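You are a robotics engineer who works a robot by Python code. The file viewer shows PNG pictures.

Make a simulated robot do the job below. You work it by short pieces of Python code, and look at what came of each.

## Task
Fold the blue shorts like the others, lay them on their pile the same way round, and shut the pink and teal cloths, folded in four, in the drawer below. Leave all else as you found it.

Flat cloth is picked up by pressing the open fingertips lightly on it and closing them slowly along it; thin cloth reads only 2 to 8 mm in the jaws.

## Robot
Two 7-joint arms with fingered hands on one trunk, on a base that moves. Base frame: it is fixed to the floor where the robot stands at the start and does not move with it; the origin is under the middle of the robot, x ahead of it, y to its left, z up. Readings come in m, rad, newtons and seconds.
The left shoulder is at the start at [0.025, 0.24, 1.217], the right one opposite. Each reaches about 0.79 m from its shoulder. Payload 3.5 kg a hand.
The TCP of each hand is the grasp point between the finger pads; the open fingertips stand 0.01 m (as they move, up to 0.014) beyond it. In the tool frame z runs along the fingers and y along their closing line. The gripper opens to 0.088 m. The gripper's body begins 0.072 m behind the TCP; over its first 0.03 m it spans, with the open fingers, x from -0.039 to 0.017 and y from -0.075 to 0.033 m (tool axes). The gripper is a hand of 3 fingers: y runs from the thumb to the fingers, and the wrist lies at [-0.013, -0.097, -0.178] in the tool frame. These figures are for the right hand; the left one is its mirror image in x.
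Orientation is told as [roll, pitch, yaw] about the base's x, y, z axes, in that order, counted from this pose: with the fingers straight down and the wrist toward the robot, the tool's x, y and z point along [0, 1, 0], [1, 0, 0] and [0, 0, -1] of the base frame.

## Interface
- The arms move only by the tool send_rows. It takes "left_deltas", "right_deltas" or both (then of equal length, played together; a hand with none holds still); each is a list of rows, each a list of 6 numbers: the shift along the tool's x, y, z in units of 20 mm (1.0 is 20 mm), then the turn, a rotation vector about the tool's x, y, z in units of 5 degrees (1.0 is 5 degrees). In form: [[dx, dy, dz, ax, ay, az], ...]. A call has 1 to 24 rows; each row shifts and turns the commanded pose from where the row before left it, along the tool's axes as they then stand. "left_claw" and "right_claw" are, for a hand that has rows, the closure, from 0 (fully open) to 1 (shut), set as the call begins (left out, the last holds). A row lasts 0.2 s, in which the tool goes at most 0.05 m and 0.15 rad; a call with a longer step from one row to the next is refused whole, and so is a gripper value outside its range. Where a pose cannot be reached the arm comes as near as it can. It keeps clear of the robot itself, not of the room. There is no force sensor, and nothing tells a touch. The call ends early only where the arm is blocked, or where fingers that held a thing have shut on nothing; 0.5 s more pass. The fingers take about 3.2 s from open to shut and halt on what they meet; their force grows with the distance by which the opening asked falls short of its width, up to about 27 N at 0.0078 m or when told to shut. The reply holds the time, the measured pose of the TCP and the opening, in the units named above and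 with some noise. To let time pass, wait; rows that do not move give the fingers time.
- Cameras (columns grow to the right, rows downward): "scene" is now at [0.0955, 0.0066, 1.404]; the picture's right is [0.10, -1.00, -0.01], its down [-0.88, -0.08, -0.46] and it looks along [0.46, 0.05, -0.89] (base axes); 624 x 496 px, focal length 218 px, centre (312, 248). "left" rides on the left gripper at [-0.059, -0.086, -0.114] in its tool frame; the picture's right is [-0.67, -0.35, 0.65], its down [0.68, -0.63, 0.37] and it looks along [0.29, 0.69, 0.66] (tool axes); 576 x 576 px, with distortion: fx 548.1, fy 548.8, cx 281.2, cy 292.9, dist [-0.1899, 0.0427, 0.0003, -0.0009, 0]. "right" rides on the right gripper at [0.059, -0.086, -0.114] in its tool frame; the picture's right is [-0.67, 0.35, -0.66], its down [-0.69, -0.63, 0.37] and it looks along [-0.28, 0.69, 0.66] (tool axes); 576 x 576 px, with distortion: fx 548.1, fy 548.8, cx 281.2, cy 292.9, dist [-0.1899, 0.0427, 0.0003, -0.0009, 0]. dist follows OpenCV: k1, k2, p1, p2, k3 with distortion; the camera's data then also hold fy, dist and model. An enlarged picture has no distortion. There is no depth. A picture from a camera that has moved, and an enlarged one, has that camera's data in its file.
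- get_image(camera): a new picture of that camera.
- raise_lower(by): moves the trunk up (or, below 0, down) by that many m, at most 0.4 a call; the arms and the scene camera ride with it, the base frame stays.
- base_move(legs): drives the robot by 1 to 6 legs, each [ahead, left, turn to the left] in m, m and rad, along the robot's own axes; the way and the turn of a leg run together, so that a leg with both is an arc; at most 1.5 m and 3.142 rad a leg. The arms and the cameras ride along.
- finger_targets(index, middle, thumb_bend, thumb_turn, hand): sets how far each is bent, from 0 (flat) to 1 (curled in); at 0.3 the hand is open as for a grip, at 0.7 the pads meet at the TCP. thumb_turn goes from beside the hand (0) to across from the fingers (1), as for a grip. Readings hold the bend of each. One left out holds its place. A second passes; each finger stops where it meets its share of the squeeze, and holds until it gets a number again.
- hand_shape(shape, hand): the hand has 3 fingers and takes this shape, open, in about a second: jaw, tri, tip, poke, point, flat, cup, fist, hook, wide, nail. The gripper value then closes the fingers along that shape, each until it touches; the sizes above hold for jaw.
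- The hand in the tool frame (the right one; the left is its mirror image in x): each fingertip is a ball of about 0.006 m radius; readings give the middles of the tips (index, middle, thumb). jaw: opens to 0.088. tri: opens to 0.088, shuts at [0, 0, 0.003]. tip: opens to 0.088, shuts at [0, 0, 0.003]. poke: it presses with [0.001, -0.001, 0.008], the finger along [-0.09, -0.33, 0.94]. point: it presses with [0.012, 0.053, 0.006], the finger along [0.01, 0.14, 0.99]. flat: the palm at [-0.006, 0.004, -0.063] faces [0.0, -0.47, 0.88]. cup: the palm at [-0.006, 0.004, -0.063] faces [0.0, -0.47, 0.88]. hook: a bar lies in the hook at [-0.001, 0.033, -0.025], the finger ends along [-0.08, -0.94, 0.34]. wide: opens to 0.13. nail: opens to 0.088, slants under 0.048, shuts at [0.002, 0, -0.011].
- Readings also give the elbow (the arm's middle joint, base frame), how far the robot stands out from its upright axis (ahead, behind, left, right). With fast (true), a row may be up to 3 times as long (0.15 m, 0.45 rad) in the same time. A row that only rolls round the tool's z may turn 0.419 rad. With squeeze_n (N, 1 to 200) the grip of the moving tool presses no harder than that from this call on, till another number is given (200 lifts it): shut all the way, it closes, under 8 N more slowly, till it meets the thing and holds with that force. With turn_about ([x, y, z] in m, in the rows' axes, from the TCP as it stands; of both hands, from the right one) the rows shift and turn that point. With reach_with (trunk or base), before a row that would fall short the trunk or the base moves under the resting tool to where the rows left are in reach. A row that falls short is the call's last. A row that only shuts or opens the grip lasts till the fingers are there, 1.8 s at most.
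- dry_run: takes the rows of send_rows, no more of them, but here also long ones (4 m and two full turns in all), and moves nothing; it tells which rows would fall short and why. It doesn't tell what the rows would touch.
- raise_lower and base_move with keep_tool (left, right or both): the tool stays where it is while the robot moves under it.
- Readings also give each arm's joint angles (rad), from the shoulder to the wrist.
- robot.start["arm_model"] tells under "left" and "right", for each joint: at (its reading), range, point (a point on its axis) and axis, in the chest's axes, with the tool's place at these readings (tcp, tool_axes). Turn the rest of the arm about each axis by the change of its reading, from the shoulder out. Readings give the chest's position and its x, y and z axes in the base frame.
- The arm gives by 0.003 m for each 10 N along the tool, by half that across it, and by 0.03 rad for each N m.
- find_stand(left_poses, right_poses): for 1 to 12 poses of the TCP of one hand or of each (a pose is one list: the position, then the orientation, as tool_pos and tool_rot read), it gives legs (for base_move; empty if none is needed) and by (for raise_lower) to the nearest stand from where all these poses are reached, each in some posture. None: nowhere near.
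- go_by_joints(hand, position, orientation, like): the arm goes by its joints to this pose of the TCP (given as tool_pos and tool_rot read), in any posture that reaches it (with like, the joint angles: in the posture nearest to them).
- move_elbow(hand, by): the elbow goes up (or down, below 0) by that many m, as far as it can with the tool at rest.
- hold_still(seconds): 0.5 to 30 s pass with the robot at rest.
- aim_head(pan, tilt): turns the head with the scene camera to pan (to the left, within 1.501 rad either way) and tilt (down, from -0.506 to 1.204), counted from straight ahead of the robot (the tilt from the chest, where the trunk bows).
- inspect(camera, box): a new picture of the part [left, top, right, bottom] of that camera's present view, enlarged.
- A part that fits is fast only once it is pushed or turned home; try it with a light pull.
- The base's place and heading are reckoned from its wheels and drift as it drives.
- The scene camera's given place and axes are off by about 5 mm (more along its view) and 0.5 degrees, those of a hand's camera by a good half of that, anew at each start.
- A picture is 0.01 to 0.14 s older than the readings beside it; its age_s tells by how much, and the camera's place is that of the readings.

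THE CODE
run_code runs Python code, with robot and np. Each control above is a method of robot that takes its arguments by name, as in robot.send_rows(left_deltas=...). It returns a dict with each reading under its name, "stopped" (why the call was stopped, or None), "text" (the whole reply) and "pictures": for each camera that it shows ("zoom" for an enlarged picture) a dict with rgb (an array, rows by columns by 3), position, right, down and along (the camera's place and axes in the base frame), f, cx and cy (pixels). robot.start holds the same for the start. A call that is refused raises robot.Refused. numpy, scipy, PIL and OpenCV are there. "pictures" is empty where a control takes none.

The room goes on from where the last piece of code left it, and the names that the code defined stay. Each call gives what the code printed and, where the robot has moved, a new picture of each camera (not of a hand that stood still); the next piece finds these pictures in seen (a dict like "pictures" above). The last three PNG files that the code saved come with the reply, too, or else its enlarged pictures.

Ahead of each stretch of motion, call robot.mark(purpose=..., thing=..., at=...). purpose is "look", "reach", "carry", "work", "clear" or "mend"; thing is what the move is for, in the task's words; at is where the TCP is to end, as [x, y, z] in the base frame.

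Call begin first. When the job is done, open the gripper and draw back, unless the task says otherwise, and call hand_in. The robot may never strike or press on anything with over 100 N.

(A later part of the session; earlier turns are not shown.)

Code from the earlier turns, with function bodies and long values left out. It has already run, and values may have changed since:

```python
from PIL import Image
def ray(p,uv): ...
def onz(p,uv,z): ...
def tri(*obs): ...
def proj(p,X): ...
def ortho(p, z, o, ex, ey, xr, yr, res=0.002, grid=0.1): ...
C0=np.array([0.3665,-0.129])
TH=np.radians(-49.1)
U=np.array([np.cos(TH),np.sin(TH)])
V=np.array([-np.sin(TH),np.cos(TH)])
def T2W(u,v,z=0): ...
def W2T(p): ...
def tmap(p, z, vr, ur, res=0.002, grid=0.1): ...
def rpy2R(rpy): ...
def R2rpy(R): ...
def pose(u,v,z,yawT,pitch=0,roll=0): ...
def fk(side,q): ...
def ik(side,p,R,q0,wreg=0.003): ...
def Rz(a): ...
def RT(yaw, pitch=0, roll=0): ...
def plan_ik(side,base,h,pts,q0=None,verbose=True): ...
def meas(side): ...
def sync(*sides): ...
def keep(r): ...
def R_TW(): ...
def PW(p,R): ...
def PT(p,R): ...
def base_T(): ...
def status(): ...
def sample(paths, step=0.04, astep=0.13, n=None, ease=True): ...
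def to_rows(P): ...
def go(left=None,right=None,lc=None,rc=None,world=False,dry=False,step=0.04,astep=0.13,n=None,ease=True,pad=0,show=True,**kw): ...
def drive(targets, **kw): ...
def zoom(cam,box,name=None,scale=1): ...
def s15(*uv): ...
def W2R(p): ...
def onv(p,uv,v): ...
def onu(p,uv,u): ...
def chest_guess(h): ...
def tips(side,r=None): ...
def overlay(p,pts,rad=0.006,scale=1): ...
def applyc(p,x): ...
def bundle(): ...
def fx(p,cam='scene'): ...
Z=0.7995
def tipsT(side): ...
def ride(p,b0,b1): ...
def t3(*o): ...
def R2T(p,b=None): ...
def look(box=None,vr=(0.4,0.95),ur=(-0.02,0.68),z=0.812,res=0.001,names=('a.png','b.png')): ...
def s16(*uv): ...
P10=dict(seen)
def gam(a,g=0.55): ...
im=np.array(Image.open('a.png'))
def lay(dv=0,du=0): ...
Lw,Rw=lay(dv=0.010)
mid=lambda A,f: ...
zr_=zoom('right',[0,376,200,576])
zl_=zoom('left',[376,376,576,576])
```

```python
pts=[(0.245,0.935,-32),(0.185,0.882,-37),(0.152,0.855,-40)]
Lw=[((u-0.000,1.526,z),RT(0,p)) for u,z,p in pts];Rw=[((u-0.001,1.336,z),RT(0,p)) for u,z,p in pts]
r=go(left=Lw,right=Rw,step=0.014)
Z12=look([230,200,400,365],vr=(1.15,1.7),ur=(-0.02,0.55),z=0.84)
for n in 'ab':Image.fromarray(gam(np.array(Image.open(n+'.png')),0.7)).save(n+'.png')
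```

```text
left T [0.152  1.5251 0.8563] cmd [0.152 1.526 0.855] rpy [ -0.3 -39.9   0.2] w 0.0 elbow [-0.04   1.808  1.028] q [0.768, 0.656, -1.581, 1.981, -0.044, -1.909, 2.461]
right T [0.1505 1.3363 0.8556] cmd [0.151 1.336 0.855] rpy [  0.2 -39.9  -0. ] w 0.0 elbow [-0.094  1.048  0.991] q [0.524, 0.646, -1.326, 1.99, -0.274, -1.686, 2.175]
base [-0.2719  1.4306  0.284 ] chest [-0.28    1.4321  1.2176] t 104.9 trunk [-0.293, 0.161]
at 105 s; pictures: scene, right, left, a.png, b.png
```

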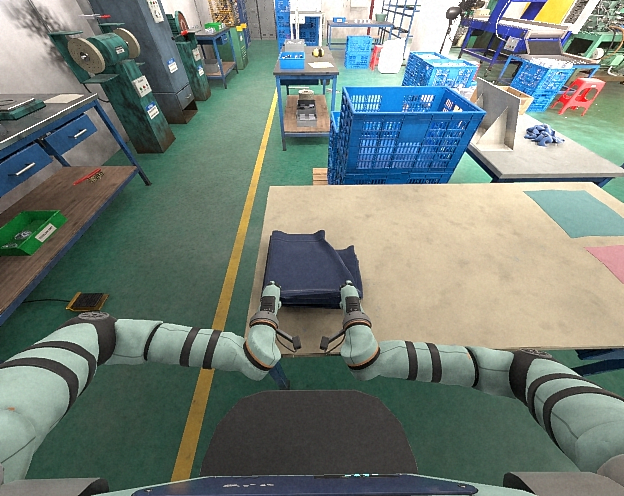

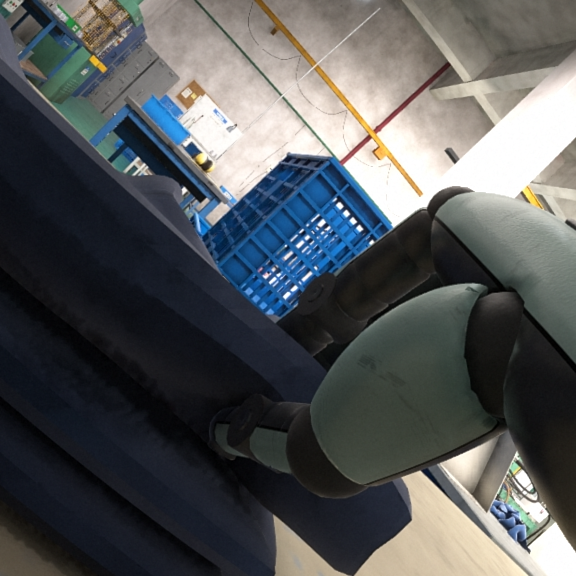

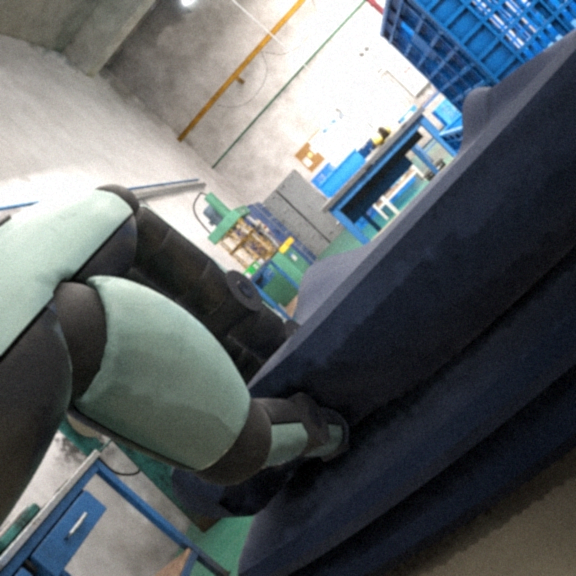

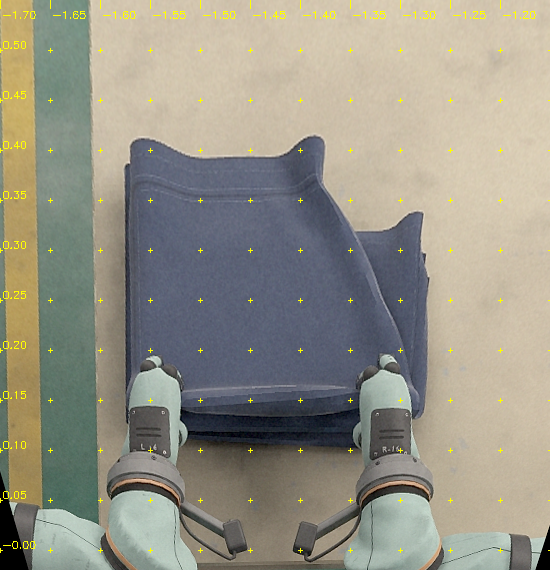

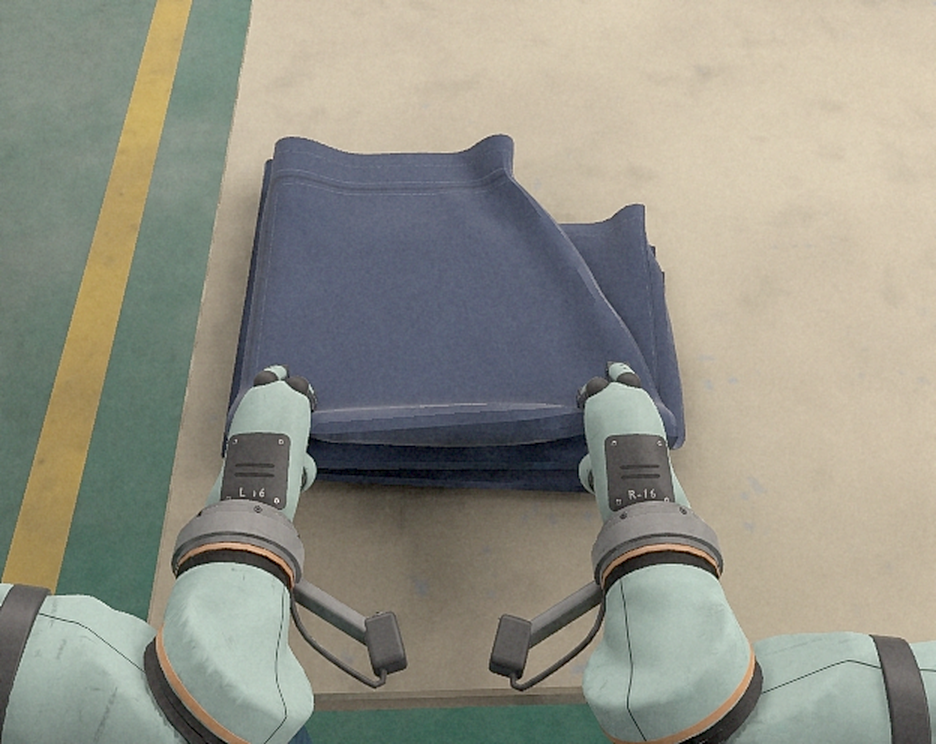

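```python
robot.mark(purpose='clear',thing='blue shorts',at=[float(x) for x in T2W(0.09,1.56,0.93)])
r=go(left=[((0.149,1.526,0.859),RT(0,-40))],right=[((0.148,1.336,0.859),RT(0,-40))],n=4,pad=3,ease=False,lc=0.62,rc=0.62,show=False)
Lw=[((0.125,1.527,0.857),RT(0,-39)),((0.098,1.53,0.862),RT(0,-36)),((0.085,1.56,0.90),RT(-8,-22))]
Rw=[((0.124,1.335,0.857),RT(0,-39)),((0.097,1.332,0.862),RT(0,-36)),((0.085,1.29,0.90),RT(8,-22))]
r=go(left=Lw,right=Rw,dry=True,step=0.015)
if 'every row is in reach' in r['text']:
    r=go(left=Lw,right=Rw,step=0.015)
Z12=look([230,200,400,365],vr=(1.15,1.7),ur=(-0.02,0.55),z=0.84)
for n in 'ab':Image.fromarray(gam(np.array(Image.open(n+'.png')),0.7)).save(n+'.png')
```

```text
9 rows: every row is in reach
left fingertips at the last pose, as now bent (base frame): [[1.608, 0.806, 0.906], [1.62, 0.813, 0.906], [1.589, 0.845, 0.889]]
right fingertips at the last pose, as now bent (base frame): [[1.417, 0.64, 0.904], [1.408, 0.63, 0.905], [1.381, 0.665, 0.889]]
left T [0.0853 1.5596 0.8997] cmd [0.085 1.56  0.9  ] rpy [  0.3 -22.2  -7.9] w 0.0332 elbow [-0.048  1.873  1.087] q [0.822, 0.941, -1.539, 2.423, 0.284, -1.836, 2.262]
right T [0.0853 1.2892 0.8989] cmd [0.085 1.29  0.9  ] rpy [ -0.  -22.1   7.6] w 0.0345 elbow [-0.11   0.972  1.05 ] q [0.506, 0.965, -1.225, 2.438, 0.171, -1.667, 1.962]
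base [-0.272   1.4305  0.284 ] chest [-0.2805  1.4321  1.2178] t 109.4 trunk [-0.293, 0.161]
at 109 s; pictures: scene, right, left, a.png, b.png
```

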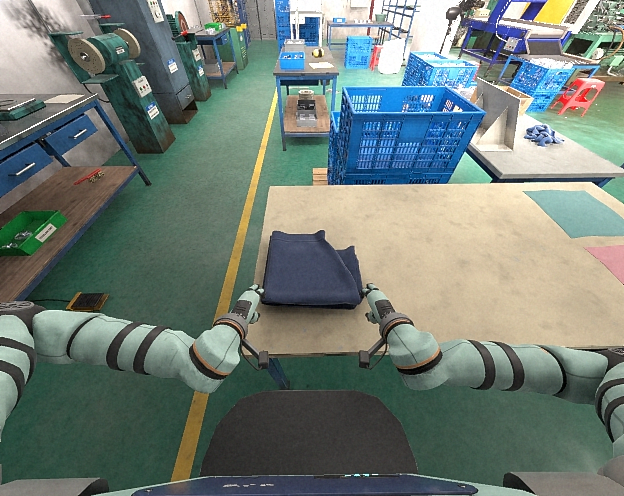

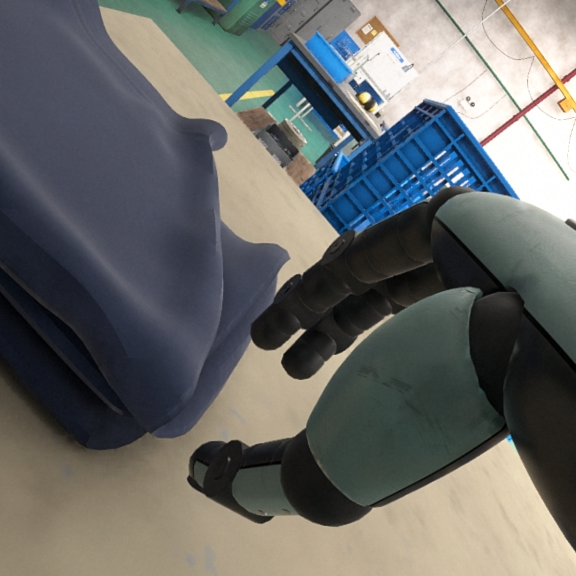

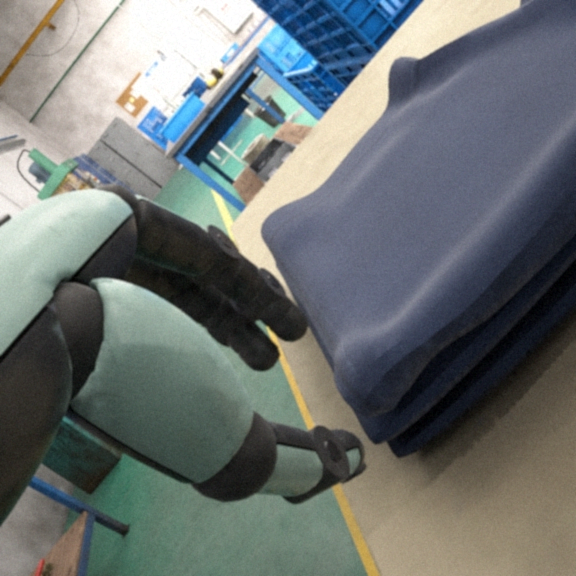

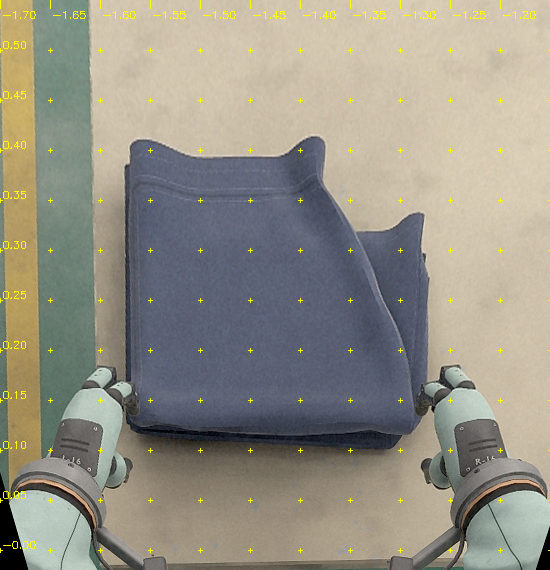

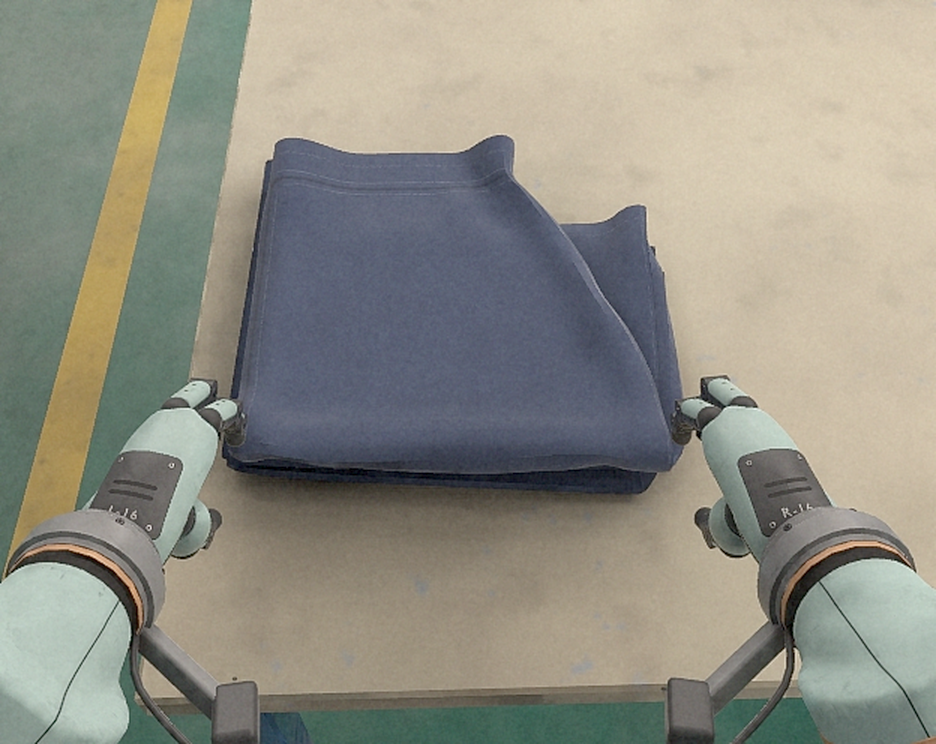

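```python
def register(e1,e2,ref=None,ref_v=None,u_edge=0.008):
    # e1,e2: world points on the table's front top edge (e1 to the left); ref: world point whose v is ref_v
    global C0,TH,U,V
    V=(e1-e2)[:2]/np.linalg.norm((e1-e2)[:2]);U=np.array([V[1],-V[0]]);TH=np.arctan2(U[1],U[0])
    C0=ref[:2]-ref_v*V;C0=C0+U*((e1[:2]-C0)@U-u_edge)
    print('heading',np.degrees(TH),'base',base_T())
p=fx(seen['scene']);e1=onz(p,(243,355),Z);e2=onz(p,(498,349.3),Z)
zq=fx(zoom('scene',[230,320,520,380]));Image.fromarray(zq['rgb']).save('c.png')
e2=onz(fx(P10['scene']),(300,372),Z)*0+T2W(0.0111,0.7025,Z);e1=T2W(-0.0039,1.6074,Z)
register(e1,e2,e1,1.607)
b=base_T()
Lw=[(R2T((0.47,0.20,0.94)),RT(b[2]-8,-5))];Rw=[(R2T((0.47,-0.20,0.94)),RT(b[2]+8,-5))]
Lw=[(R2T((0.39,0.16,0.925)),RT(b[2]-8,-15))]+Lw;Rw=[(R2T((0.39,-0.17,0.925)),RT(b[2]+8,-15))]+Rw
robot.mark(purpose='reach',thing='teal cloth',at=[float(x) for x in T2W(0.55,0.36,0.81)])
r=go(left=Lw,right=Rw,lc=0.42,rc=0.42,step=0.03)
r=drive([(-0.268,0.25,0)])
```

```text
heading -48.15032822667159 base [-0.263   1.4346 -0.6657]
left T [0.2101 1.628  0.9408] cmd [0.2093 1.6291 0.94  ] rpy [-0.2 -5.  -9. ] w 0.0497 elbow [-0.016  1.902  1.212] q [1.208, 1.216, -1.457, 2.149, 0.864, -1.171, 1.765]
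right T [0.2047 1.2288 0.9391] cmd [0.2047 1.2292 0.94  ] rpy [ 0.2 -4.9  7.2] w 0.0488 elbow [-0.051  0.957  1.153] q [0.892, 1.161, -1.073, 2.142, 0.929, -1.307, 1.583]
base [-0.263   1.4346 -0.6657] chest [-0.2701  1.4364  1.218 ] t 111.1 trunk [-0.293, 0.161]
legs [[ 0.002 -1.185  0.012]]
left T [0.2029 0.4365 0.9406] cmd [0.2029 0.4365 0.9406] rpy [-0.1 -5.1 -7.3] w 0.0497 elbow [-0.03   0.704  1.212] q [1.206, 1.216, -1.457, 2.149, 0.86, -1.173, 1.766]
right T [0.2092 0.0374 0.9395] cmd [0.2092 0.0374 0.9395] rpy [ 0.1 -5.   8.8] w 0.0488 elbow [-0.039 -0.243  1.153] q [0.892, 1.159, -1.073, 2.14, 0.927, -1.309, 1.583]
base [-0.267   0.23    0.8813] chest [-0.2718  0.2317  1.218 ] t 117.3 trunk [-0.294, 0.161]
at 117 s; pictures: scene, right, left, c.png
```

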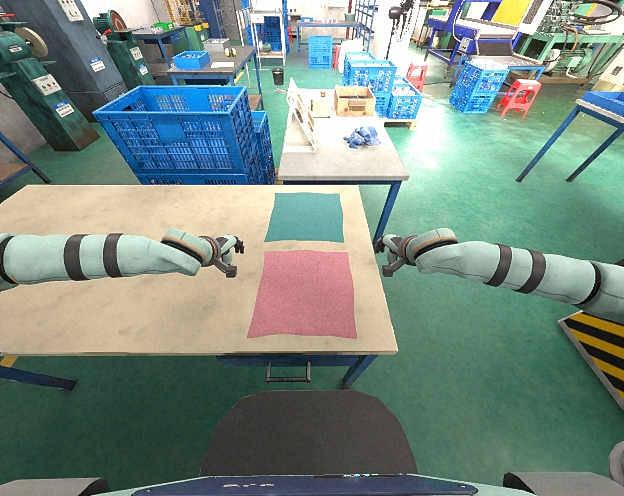

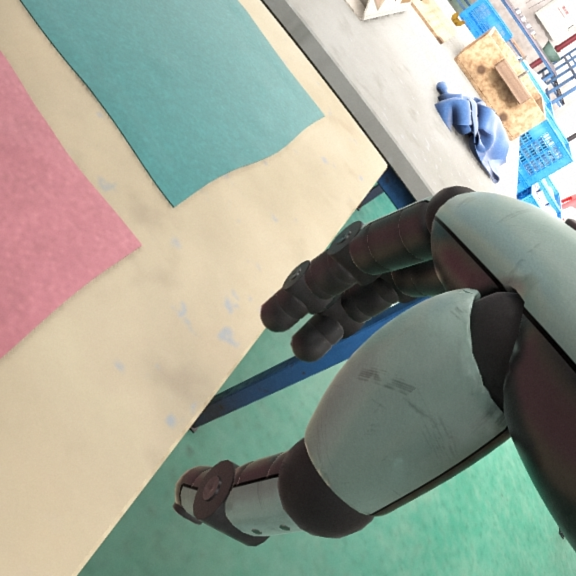

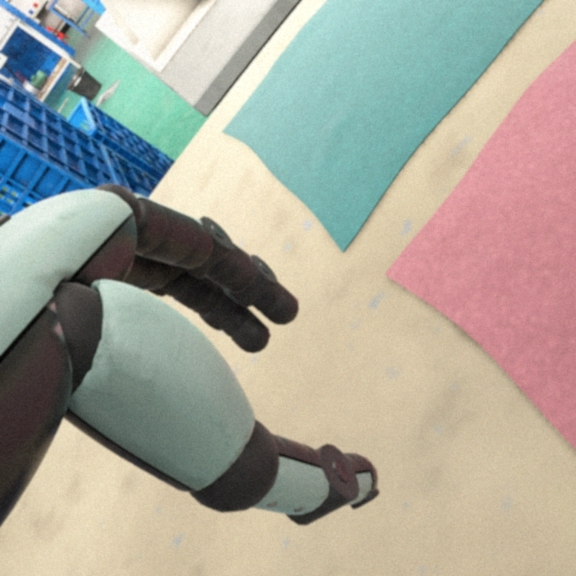

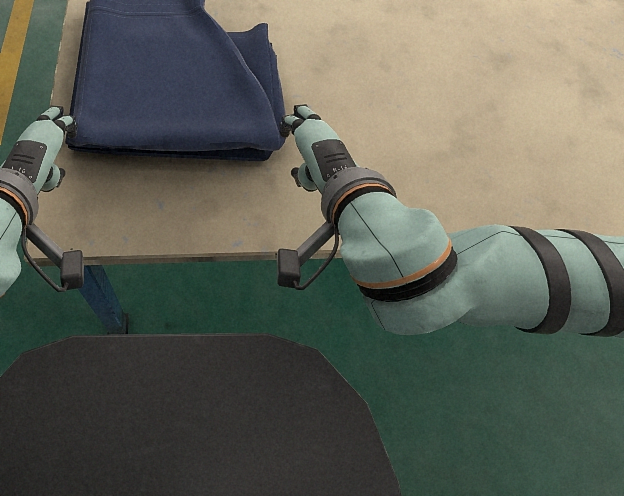

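```python
P11=dict(seen)
Z13=look([200,180,420,400],vr=(-0.05,0.6),ur=(-0.08,0.78),z=0.801)
zdw=fx(zoom('scene',[205,325,405,400],'c.png',1.5))
L11=fx(P11['left'],'left');R11=fx(P11['right'],'right')
for n,p_,uv in [('teal nl',L11,(344,252)),('teal fl',L11,(222,131)),('pink fl',L11,(385,274)),('teal nr',R11,(174,207)),('teal fr',R11,(324,117)),('pink fr',R11,(141,246))]: print(n,W2T(onz(p_,uv,0.801)))
```

```text
teal nl [0.3961 0.4116 0.801 ]
teal fl [0.708  0.4067 0.801 ]
pink fl [0.3507 0.4036 0.801 ]
teal nr [0.3978 0.1088 0.801 ]
teal fr [0.6991 0.1027 0.801 ]
pink fr [0.3501 0.1002 0.801 ]
at 117 s; pictures: b.png, a.png, c.png
```

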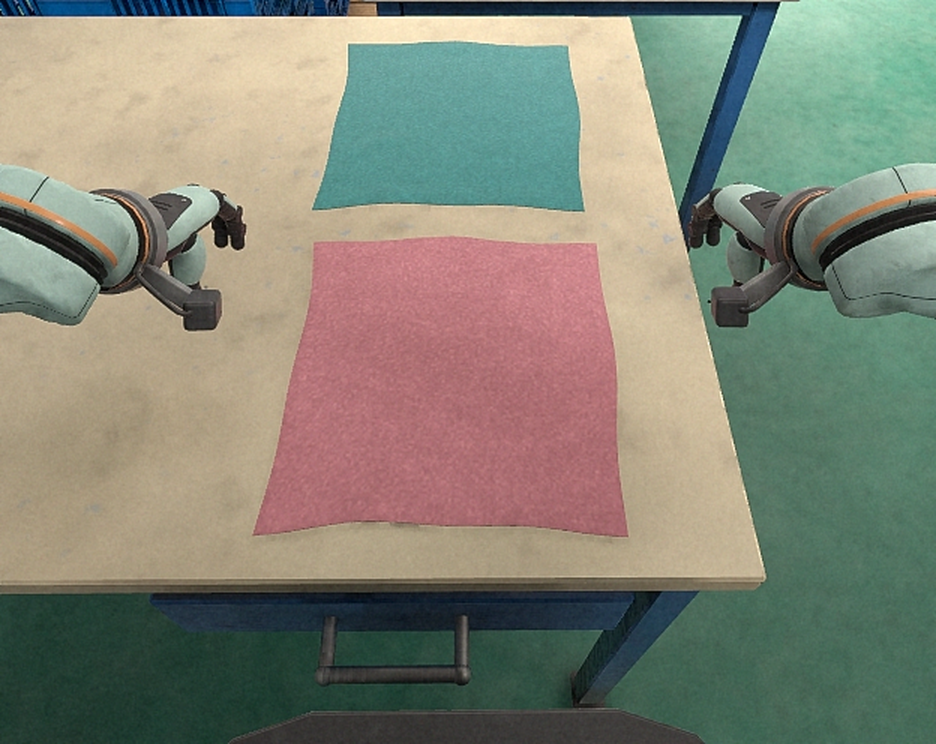

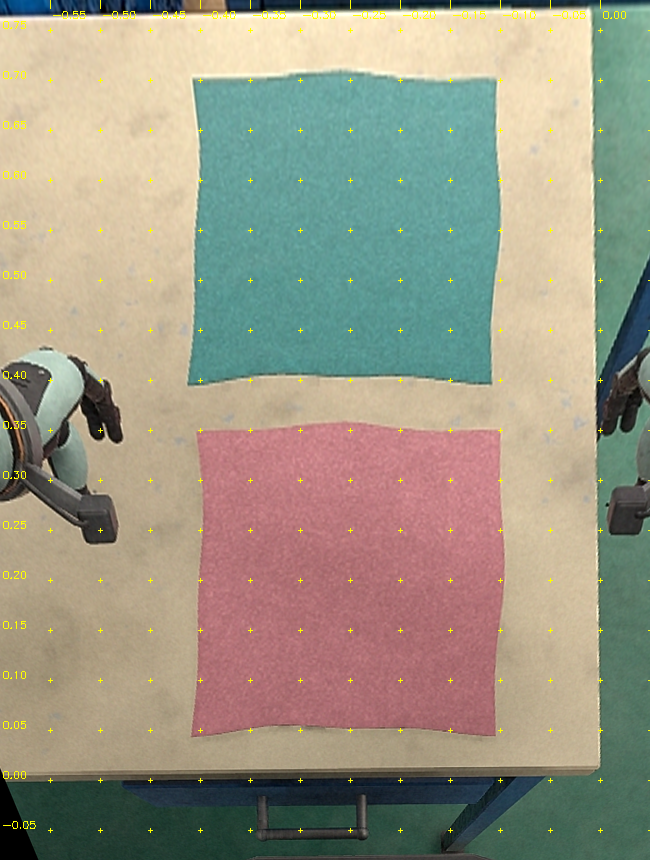

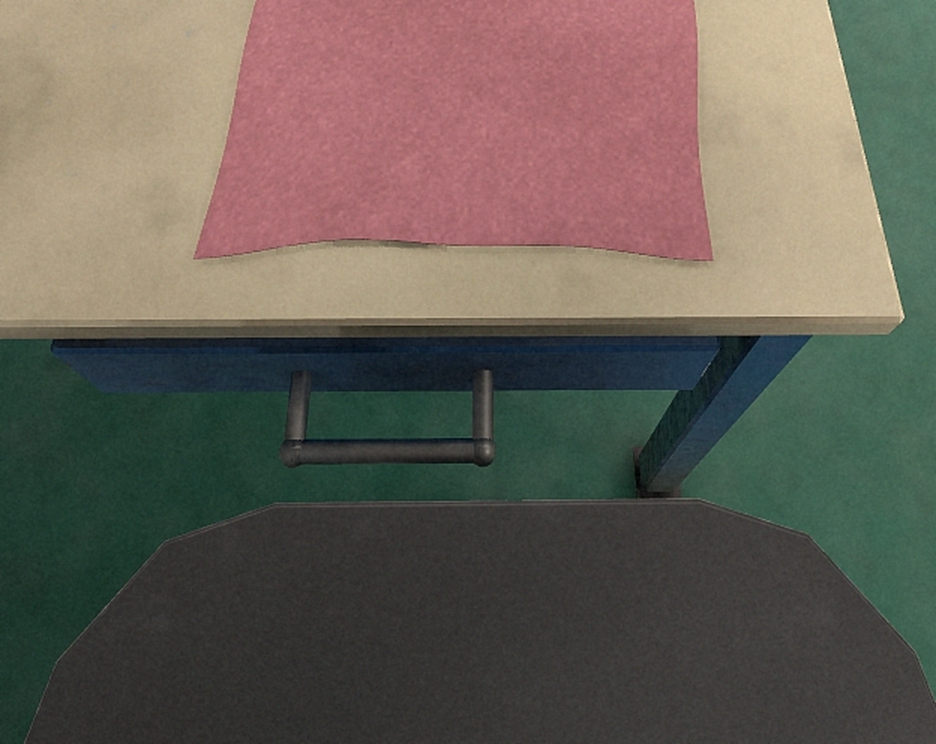

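```python
robot.mark(purpose='reach',thing='teal cloth',at=[float(x) for x in T2W(0.552,0.37,0.81)])
r=go(left=[((0.38,0.385,0.90),RT(-3))],right=[((0.38,0.125,0.90),RT(3))])
r=keep(robot.raise_lower(by=-0.245,keep_tool='both'));sync();status()
r=go(left=[((0.53,0.372,0.86),RT(0)),((0.552,0.370,0.83),RT(0)),((0.552,0.370,0.807),RT(0)),((0.52,0.37,0.98),RT(0,-15))],right=[((0.53,0.138,0.86),RT(0)),((0.552,0.140,0.83),RT(0)),((0.552,0.140,0.807),RT(0)),((0.52,0.14,0.98),RT(0,-15))],dry=True)
```

```text
left T [0.3796 0.3845 0.9011] cmd [0.38  0.385 0.9  ] rpy [-0.2 -0.1 -3.1] w 0.0497 elbow [0.062 0.567 1.174] q [1.344, 0.66, -1.464, 1.154, 1.213, -0.935, 1.253]
right T [0.3799 0.1253 0.8998] cmd [0.38  0.125 0.9  ] rpy [0.  0.1 3.1] w 0.0488 elbow [ 0.063 -0.076  1.124] q [1.18, 0.545, -1.114, 1.138, 1.058, -1.182, 1.246]
base [-0.2671  0.23    0.8813] chest [-0.2705  0.2311  1.2182] t 119.0 trunk [-0.294, 0.161]
left T [0.3796 0.3844 0.902 ] cmd [0.3796 0.3844 0.902 ] rpy [-0.2 -0.3 -3.1] w 0.0497 elbow [0.122 0.639 1.035] q [2.101, 1.18, -1.251, 1.782, 1.803, -1.639, 1.545]
right T [0.3796 0.1248 0.9019] cmd [0.3796 0.1248 0.9019] rpy [ 0.  -0.1  3.1] w 0.0488 elbow [ 0.164 -0.136  0.98 ] q [1.88, 0.998, -0.894, 1.765, 1.789, -2.009, 1.724]
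base [-0.267   0.23    0.8813] chest [-0.1655  0.2329  0.9471] t 123.2 trunk [-0.049, 0.406]
14 rows: every row is in reach
left fingertips at the last pose, as now bent (base frame): [[1.016, -0.308, 0.983], [1.026, -0.298, 0.983], [0.979, -0.259, 0.967]]
right fingertips at the last pose, as now bent (base frame): [[0.852, -0.454, 0.983], [0.841, -0.464, 0.984], [0.807, -0.412, 0.968]]
at 123 s; pictures: scene, right, left
```

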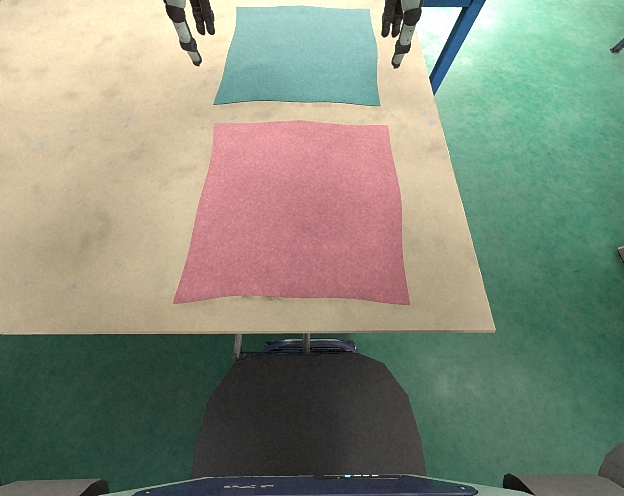

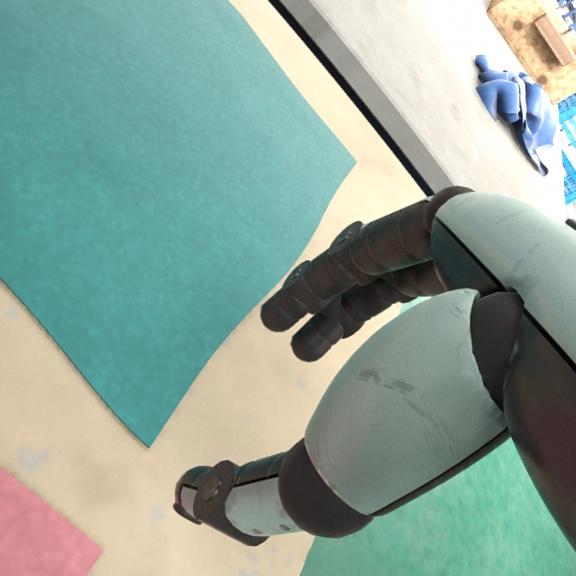

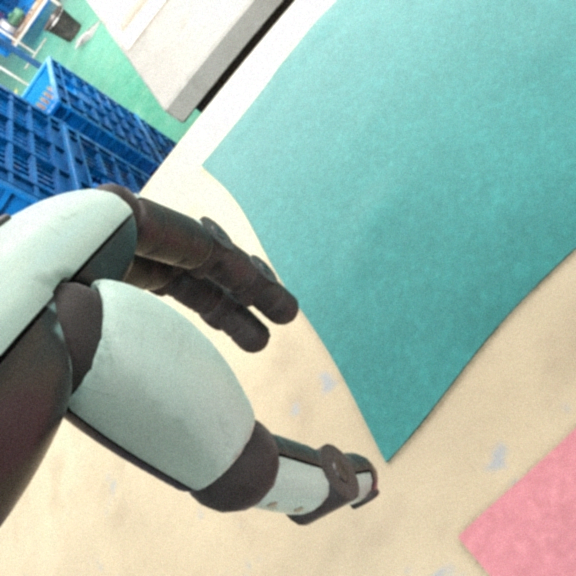

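```python
zc=fx(zoom('scene',[215,310,375,400],'c.png',1.5));Image.fromarray(gam(np.array(Image.open('c.png')),0.6)).save('c.png')
print(W2T(zc['position']))
for z in (0.72,0.68,0.64): print(z,W2T(onz(fx(seen['scene']),(300,352),z)),W2T(onz(fx(seen['scene']),(237,358),z)))
print(t3((zdw,s15(291,455)),(fx(seen['scene']),(237,359))))
print(t3((zdw,s15(273,505)),(fx(seen['scene']),(250,353))))
```

```text
[0.0206 0.2344 1.0904]
0.72 [-0.0206  0.2488  0.72  ] [-0.0295  0.3448  0.72  ]
0.68 [-0.0251  0.2504  0.68  ] [-0.035   0.3567  0.68  ]
0.64 [-0.0295  0.2519  0.64  ] [-0.0404  0.3686  0.64  ]
(array([-0.037 ,  0.359 ,  0.6741]), array([0.0008, 0.0008]))
(array([-0.0459,  0.3897,  0.4985]), array([0.0095, 0.0095]))
at 123 s; pictures: c.png
```

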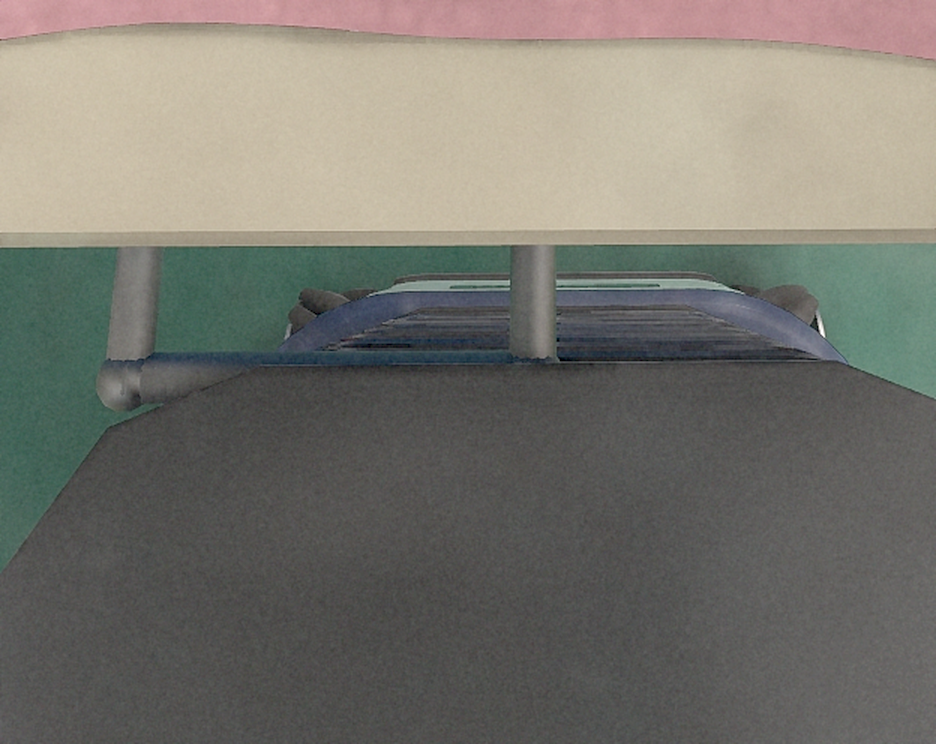

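```python
P12=dict(seen);L12=fx(P12['left'],'left');R12=fx(P12['right'],'right');S12=fx(P12['scene'])
for n,p_,uv in [('teal nl',L12,(389,462)),('teal fl',L12,(203,165)),('pink fl',L12,(460,540)),('teal nr',R12,(149,447)),('teal fr',R12,(356,161)),('pink fr',R12,(104,551)),('pink nl',S12,(173,303)),('pink nr',S12,(409,304))]: print(n,W2T(onz(p_,uv,0.801)))
for du in (0.03,0.04,0.05):
    r=go(left=[((0.552+du,0.370,0.83),RT(0)),((0.552+du,0.370,0.807),RT(0))],right=[((0.552+du,0.140,0.83),RT(0)),((0.552+du,0.140,0.807),RT(0))],dry=True)
```

```text
teal nl [0.3952 0.4109 0.801 ]
teal fl [0.6999 0.4065 0.801 ]
pink fl [0.3488 0.4036 0.801 ]
teal nr [0.3969 0.109  0.801 ]
teal fr [0.7021 0.1042 0.801 ]
pink fr [0.3501 0.0999 0.801 ]
pink nl [0.0446 0.4104 0.801 ]
pink nr [0.0459 0.1057 0.801 ]
8 rows: left hand would fall short: row 6 (row 6: the arm is stretched; short by 0.022 m and 0.017 rad; no clear posture reaches the last pose from here; it does with the base 0.1 m ahead and 0.0 to the left; it does with the tool turned by [-0.384, -0.349, 0.0] rad about the base axes; with reach_with the robot looks for a place from which the rows are in reach)
right hand would fall short: row 6 (row 6: the arm is stretched; short by 0.022 m and 0.0 rad; no clear posture reaches the last pose from here; it does with the base 0.1 m ahead and 0.0 to the left; it does with the tool turned by [-0.035, -0.524, 0.0] rad about the base axes; with reach_with the robot looks for a place from which the rows are in reach)
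left fingertips at the last pose, as now bent (base frame): [[1.057, -0.353, 0.802], [1.068, -0.344, 0.802], [1.019, -0.303, 0.802]]
right fingertips at the last pose, as now bent (base frame): [[0.893, -0.5, 0.802], [0.882, -0.51, 0.803], [0.848, -0.456, 0.804]]
8 rows: left hand would fall short: row 5, 6 (row 5: the arm is stretched; short by 0.013 m and 0.0 rad; no clear posture reaches the last pose from here; it does with the base 0.1 m ahead and 0.0 to the left; it does with the tool turned by [-0.384, -0.349, 0.0] rad about the base axes; with reach_with the robot looks for a place from which the rows are in reach)
right hand would fall short: row 5, 6 (row 5: the arm is stretched; short by 0.012 m and 0.0 rad; no clear posture reaches the last pose from here; it does with the base 0.1 m ahead and 0.0 to the left; it does with the tool turned by [-0.035, -0.524, 0.0] rad about the base axes; with reach_with the robot looks for a place from which the rows are in reach)
left fingertips at the last pose, as now bent (base frame): [[1.064, -0.361, 0.802], [1.075, -0.351, 0.802], [1.026, -0.31, 0.803]]
right fingertips at the last pose, as now bent (base frame): [[0.9, -0.507, 0.801], [0.889, -0.517, 0.802], [0.854, -0.464, 0.804]]
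9 rows: left hand would fall short: row 5, 6, 7 (row 5: the arm is stretched; short by 0.007 m and 0.0 rad; no clear posture reaches the last pose from here; it does with the base 0.1 m ahead and 0.0 to the left; it does with the tool turned by [-0.384, -0.349, 0.0] rad about the base axes; with reach_with the robot looks for a place from which the rows are in reach)
right hand would fall short: row 5, 6, 7 (row 5: the arm is stretched; short by 0.007 m and 0.0 rad; no clear posture reaches the last pose from here; it does with the base 0.1 m ahead and 0.0 to the left; it does with the tool turned by [-0.384, -0.349, 0.0] rad about the base axes; with reach_with the robot looks for a place from which the rows are in reach)
left fingertips at the last pose, as now bent (base frame): [[1.071, -0.368, 0.802], [1.081, -0.358, 0.802], [1.033, -0.318, 0.802]]
right fingertips at the last pose, as now bent (base frame): [[0.907, -0.515, 0.802], [0.895, -0.525, 0.803], [0.861, -0.471, 0.804]]
at 123 s; pictures: scene
```

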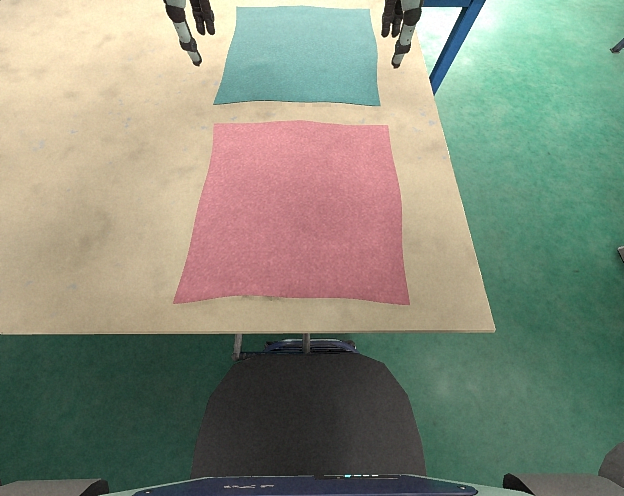

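```python
robot.mark(purpose='reach',thing='teal cloth',at=[float(x) for x in T2W(0.5515,0.37,0.807)])
r=go(left=[((0.525,0.372,0.865),RT(0)),((0.5515,0.369,0.828),RT(0))],right=[((0.525,0.138,0.865),RT(0)),((0.5515,0.141,0.828),RT(0))],step=0.03,show=False)
r=go(left=[((0.5515,0.369,0.8065),RT(0))],right=[((0.5515,0.141,0.8065),RT(0))],step=0.008)
print(tipsT('left'),tipsT('right'))
```

```text
left T [0.5498 0.3683 0.8103] cmd [0.5515 0.369  0.8065] rpy [-0.  -0.2 -0. ] w 0.0502 elbow [0.189 0.501 0.966] q [1.972, 0.625, -1.216, 0.749, 1.553, -1.306, 0.97]
right T [0.5497 0.1404 0.8099] cmd [0.5515 0.141  0.8065] rpy [ 0.2 -0.3  0.1] w 0.0497 elbow [ 0.199 -0.007  0.941] q [1.887, 0.532, -0.899, 0.749, 1.307, -1.461, 1.037]
base [-0.2669  0.2301  0.8813] chest [-0.1675  0.2327  0.9479] t 127.3 trunk [-0.049, 0.406]
[[0.5811 0.3633 0.8078]
 [0.5816 0.3771 0.8067]
 [0.5182 0.3685 0.8072]] [[0.5819 0.1459 0.8076]
 [0.5818 0.1299 0.8067]
 [0.5187 0.1398 0.808 ]]
at 127 s; pictures: scene, right, left
```

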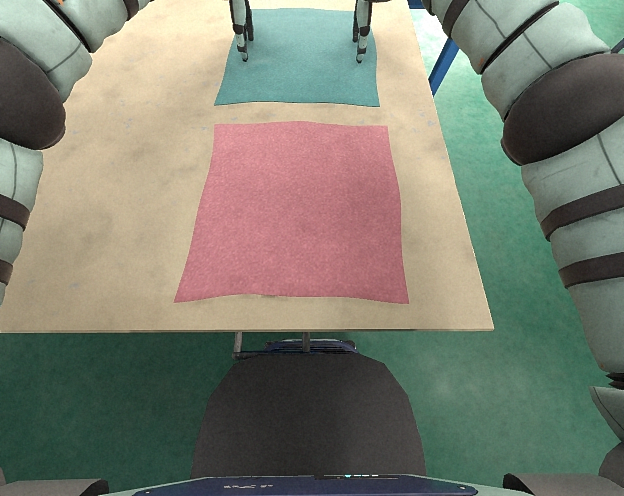

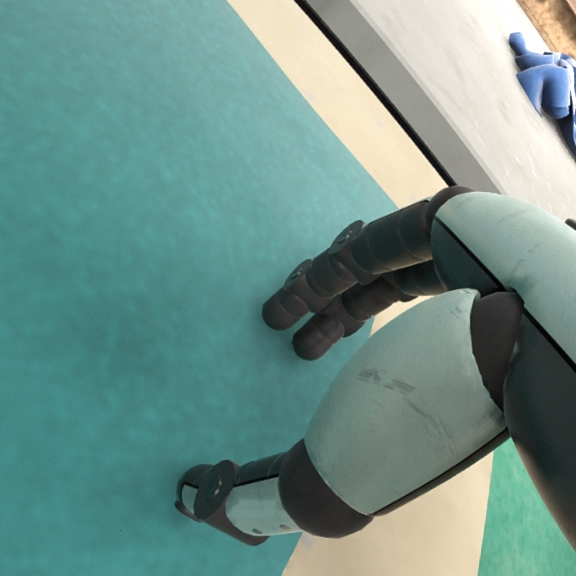

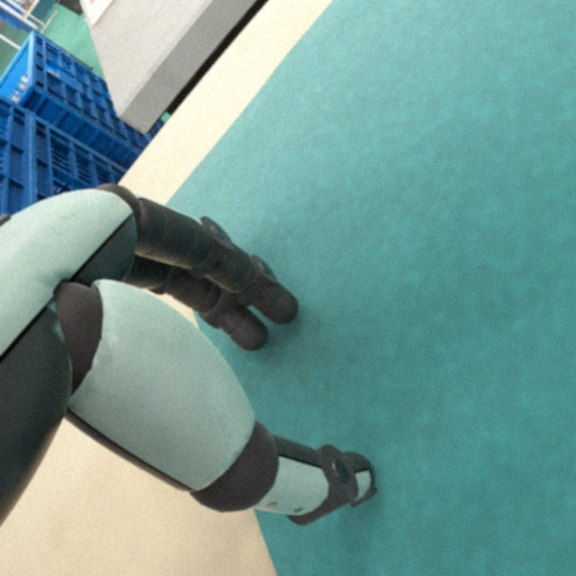

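```python
robot.mark(purpose='work',thing='teal cloth',at=[float(x) for x in T2W(0.5515,0.37,0.807)])
r=go(left=[((0.5515,0.369,0.807),RT(0))],right=[((0.5515,0.141,0.807),RT(0))],n=1,pad=10,lc=1.0,rc=1.0)
print(r['left_fingertips'],r['right_fingertips'])
Z14=look([190,0,410,130],vr=(0.0,0.5),ur=(0.3,0.78),z=0.801)
```

```text
left T [0.5501 0.367  0.811 ] cmd [0.5515 0.369  0.807 ] rpy [-0.  -0.2 -0. ] w 0.0 elbow [0.19  0.5   0.966] q [1.976, 0.621, -1.215, 0.742, 1.555, -1.307, 0.965]
right T [0.5494 0.1405 0.8106] cmd [0.5515 0.141  0.807 ] rpy [ 0.2 -0.2  0.1] w 0.0 elbow [ 0.199 -0.006  0.941] q [1.89, 0.531, -0.899, 0.747, 1.309, -1.466, 1.037]
base [-0.2669  0.2301  0.8813] chest [-0.1676  0.2325  0.9474] t 132.2 trunk [-0.049, 0.406]
[[-0.0052, 0.0025, 0.0024], [0.0094, 0.0003, 0.0019], [-0.0008, -0.0094, 0.0018]] [[0.0048, 0.0032, 0.0029], [-0.01, 0.0012, 0.004], [0.002, -0.0101, 0.0022]]
at 132 s; pictures: scene, right, left, b.png, a.png
```

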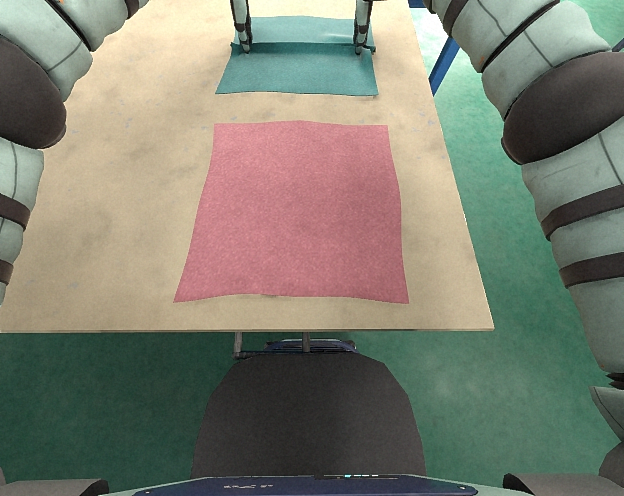

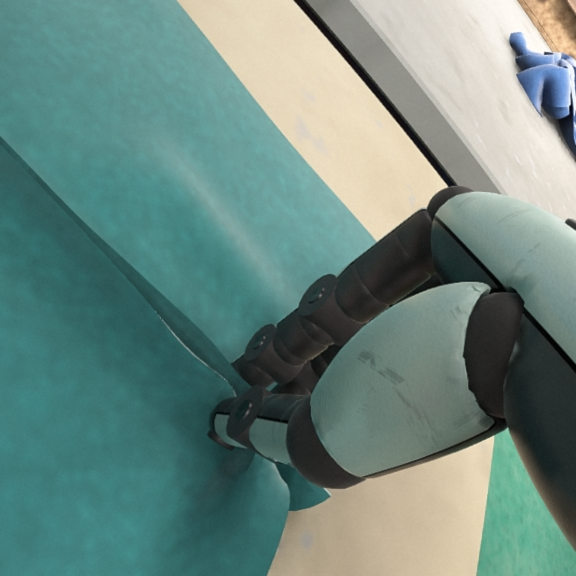

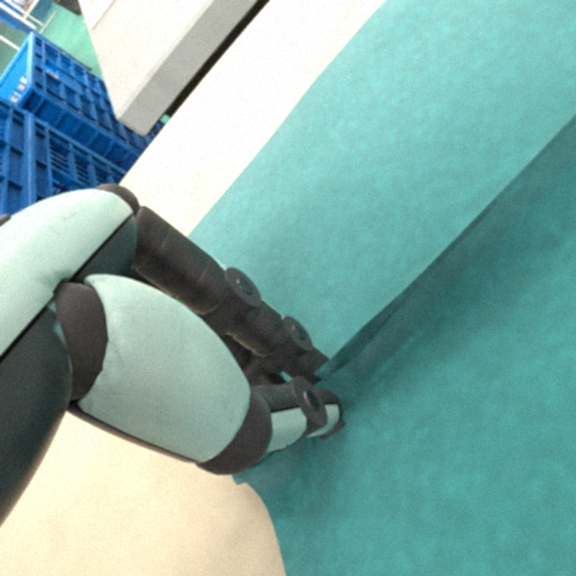

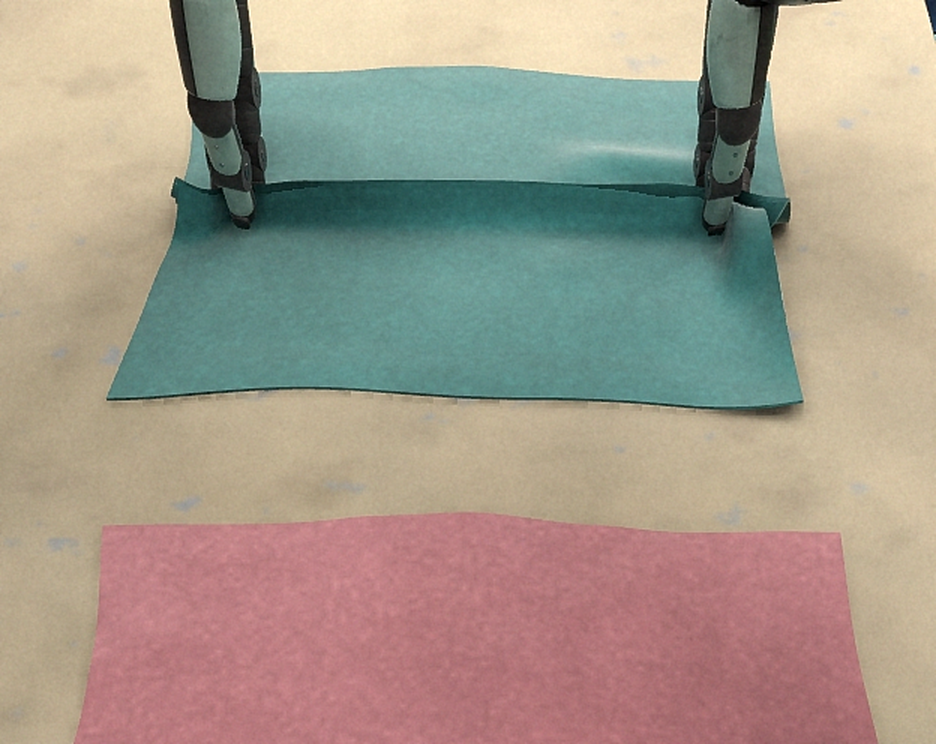

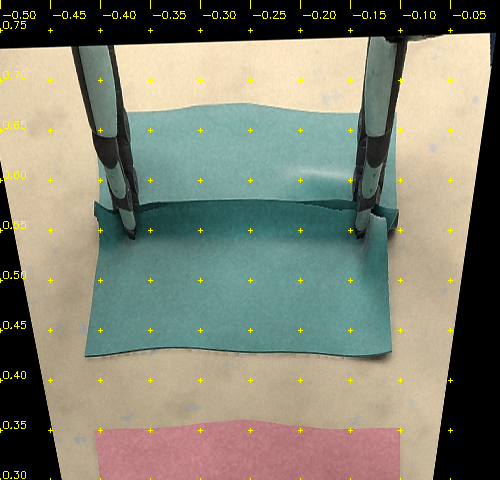

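```python
robot.mark(purpose='work',thing='teal cloth',at=[float(x) for x in T2W(0.42,0.37,0.975)])
r=go(left=[((0.545,0.369,0.87),RT(0,-4)),((0.515,0.370,0.955),RT(0,-10)),((0.42,0.370,0.975),RT(0,-15))],right=[((0.545,0.141,0.87),RT(0,-4)),((0.515,0.140,0.955),RT(0,-10)),((0.42,0.140,0.975),RT(0,-15))],step=0.02)
r=keep(robot.raise_lower(by=0.17,keep_tool='both'));sync();status()
z15=zoom('scene',[210,70,410,230],'b.png',1.5)
```

```text
left T [0.4192 0.3687 0.9739] cmd [0.42  0.37  0.975] rpy [  0.1 -15.1   0.1] w 0.0 elbow [0.128 0.619 1.056] q [2.215, 1.121, -1.251, 1.71, 1.607, -1.627, 1.613]
right T [0.4182 0.1389 0.9739] cmd [0.42  0.14  0.975] rpy [  0.2 -15.1  -0.2] w 0.0 elbow [ 0.174 -0.112  0.996] q [1.972, 0.93, -0.853, 1.693, 1.562, -2.004, 1.723]
base [-0.2669  0.2301  0.8813] chest [-0.1645  0.2329  0.9453] t 135.7 trunk [-0.049, 0.406]
left T [0.4195 0.3687 0.9719] cmd [0.4195 0.3687 0.9719] rpy [  0.1 -14.9   0.1] w 0.0 elbow [0.083 0.589 1.169] q [1.632, 0.84, -1.45, 1.457, 1.093, -1.134, 1.602]
right T [0.4187 0.1393 0.9722] cmd [0.4187 0.1393 0.9722] rpy [  0.2 -14.9  -0.3] w 0.0 elbow [ 0.097 -0.1    1.108] q [1.422, 0.714, -1.086, 1.445, 1.007, -1.398, 1.55]
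base [-0.2669  0.2301  0.8813] chest [-0.2459  0.2315  1.1402] t 138.9 trunk [-0.219, 0.236]
at 139 s; pictures: scene, right, left, b.png
```

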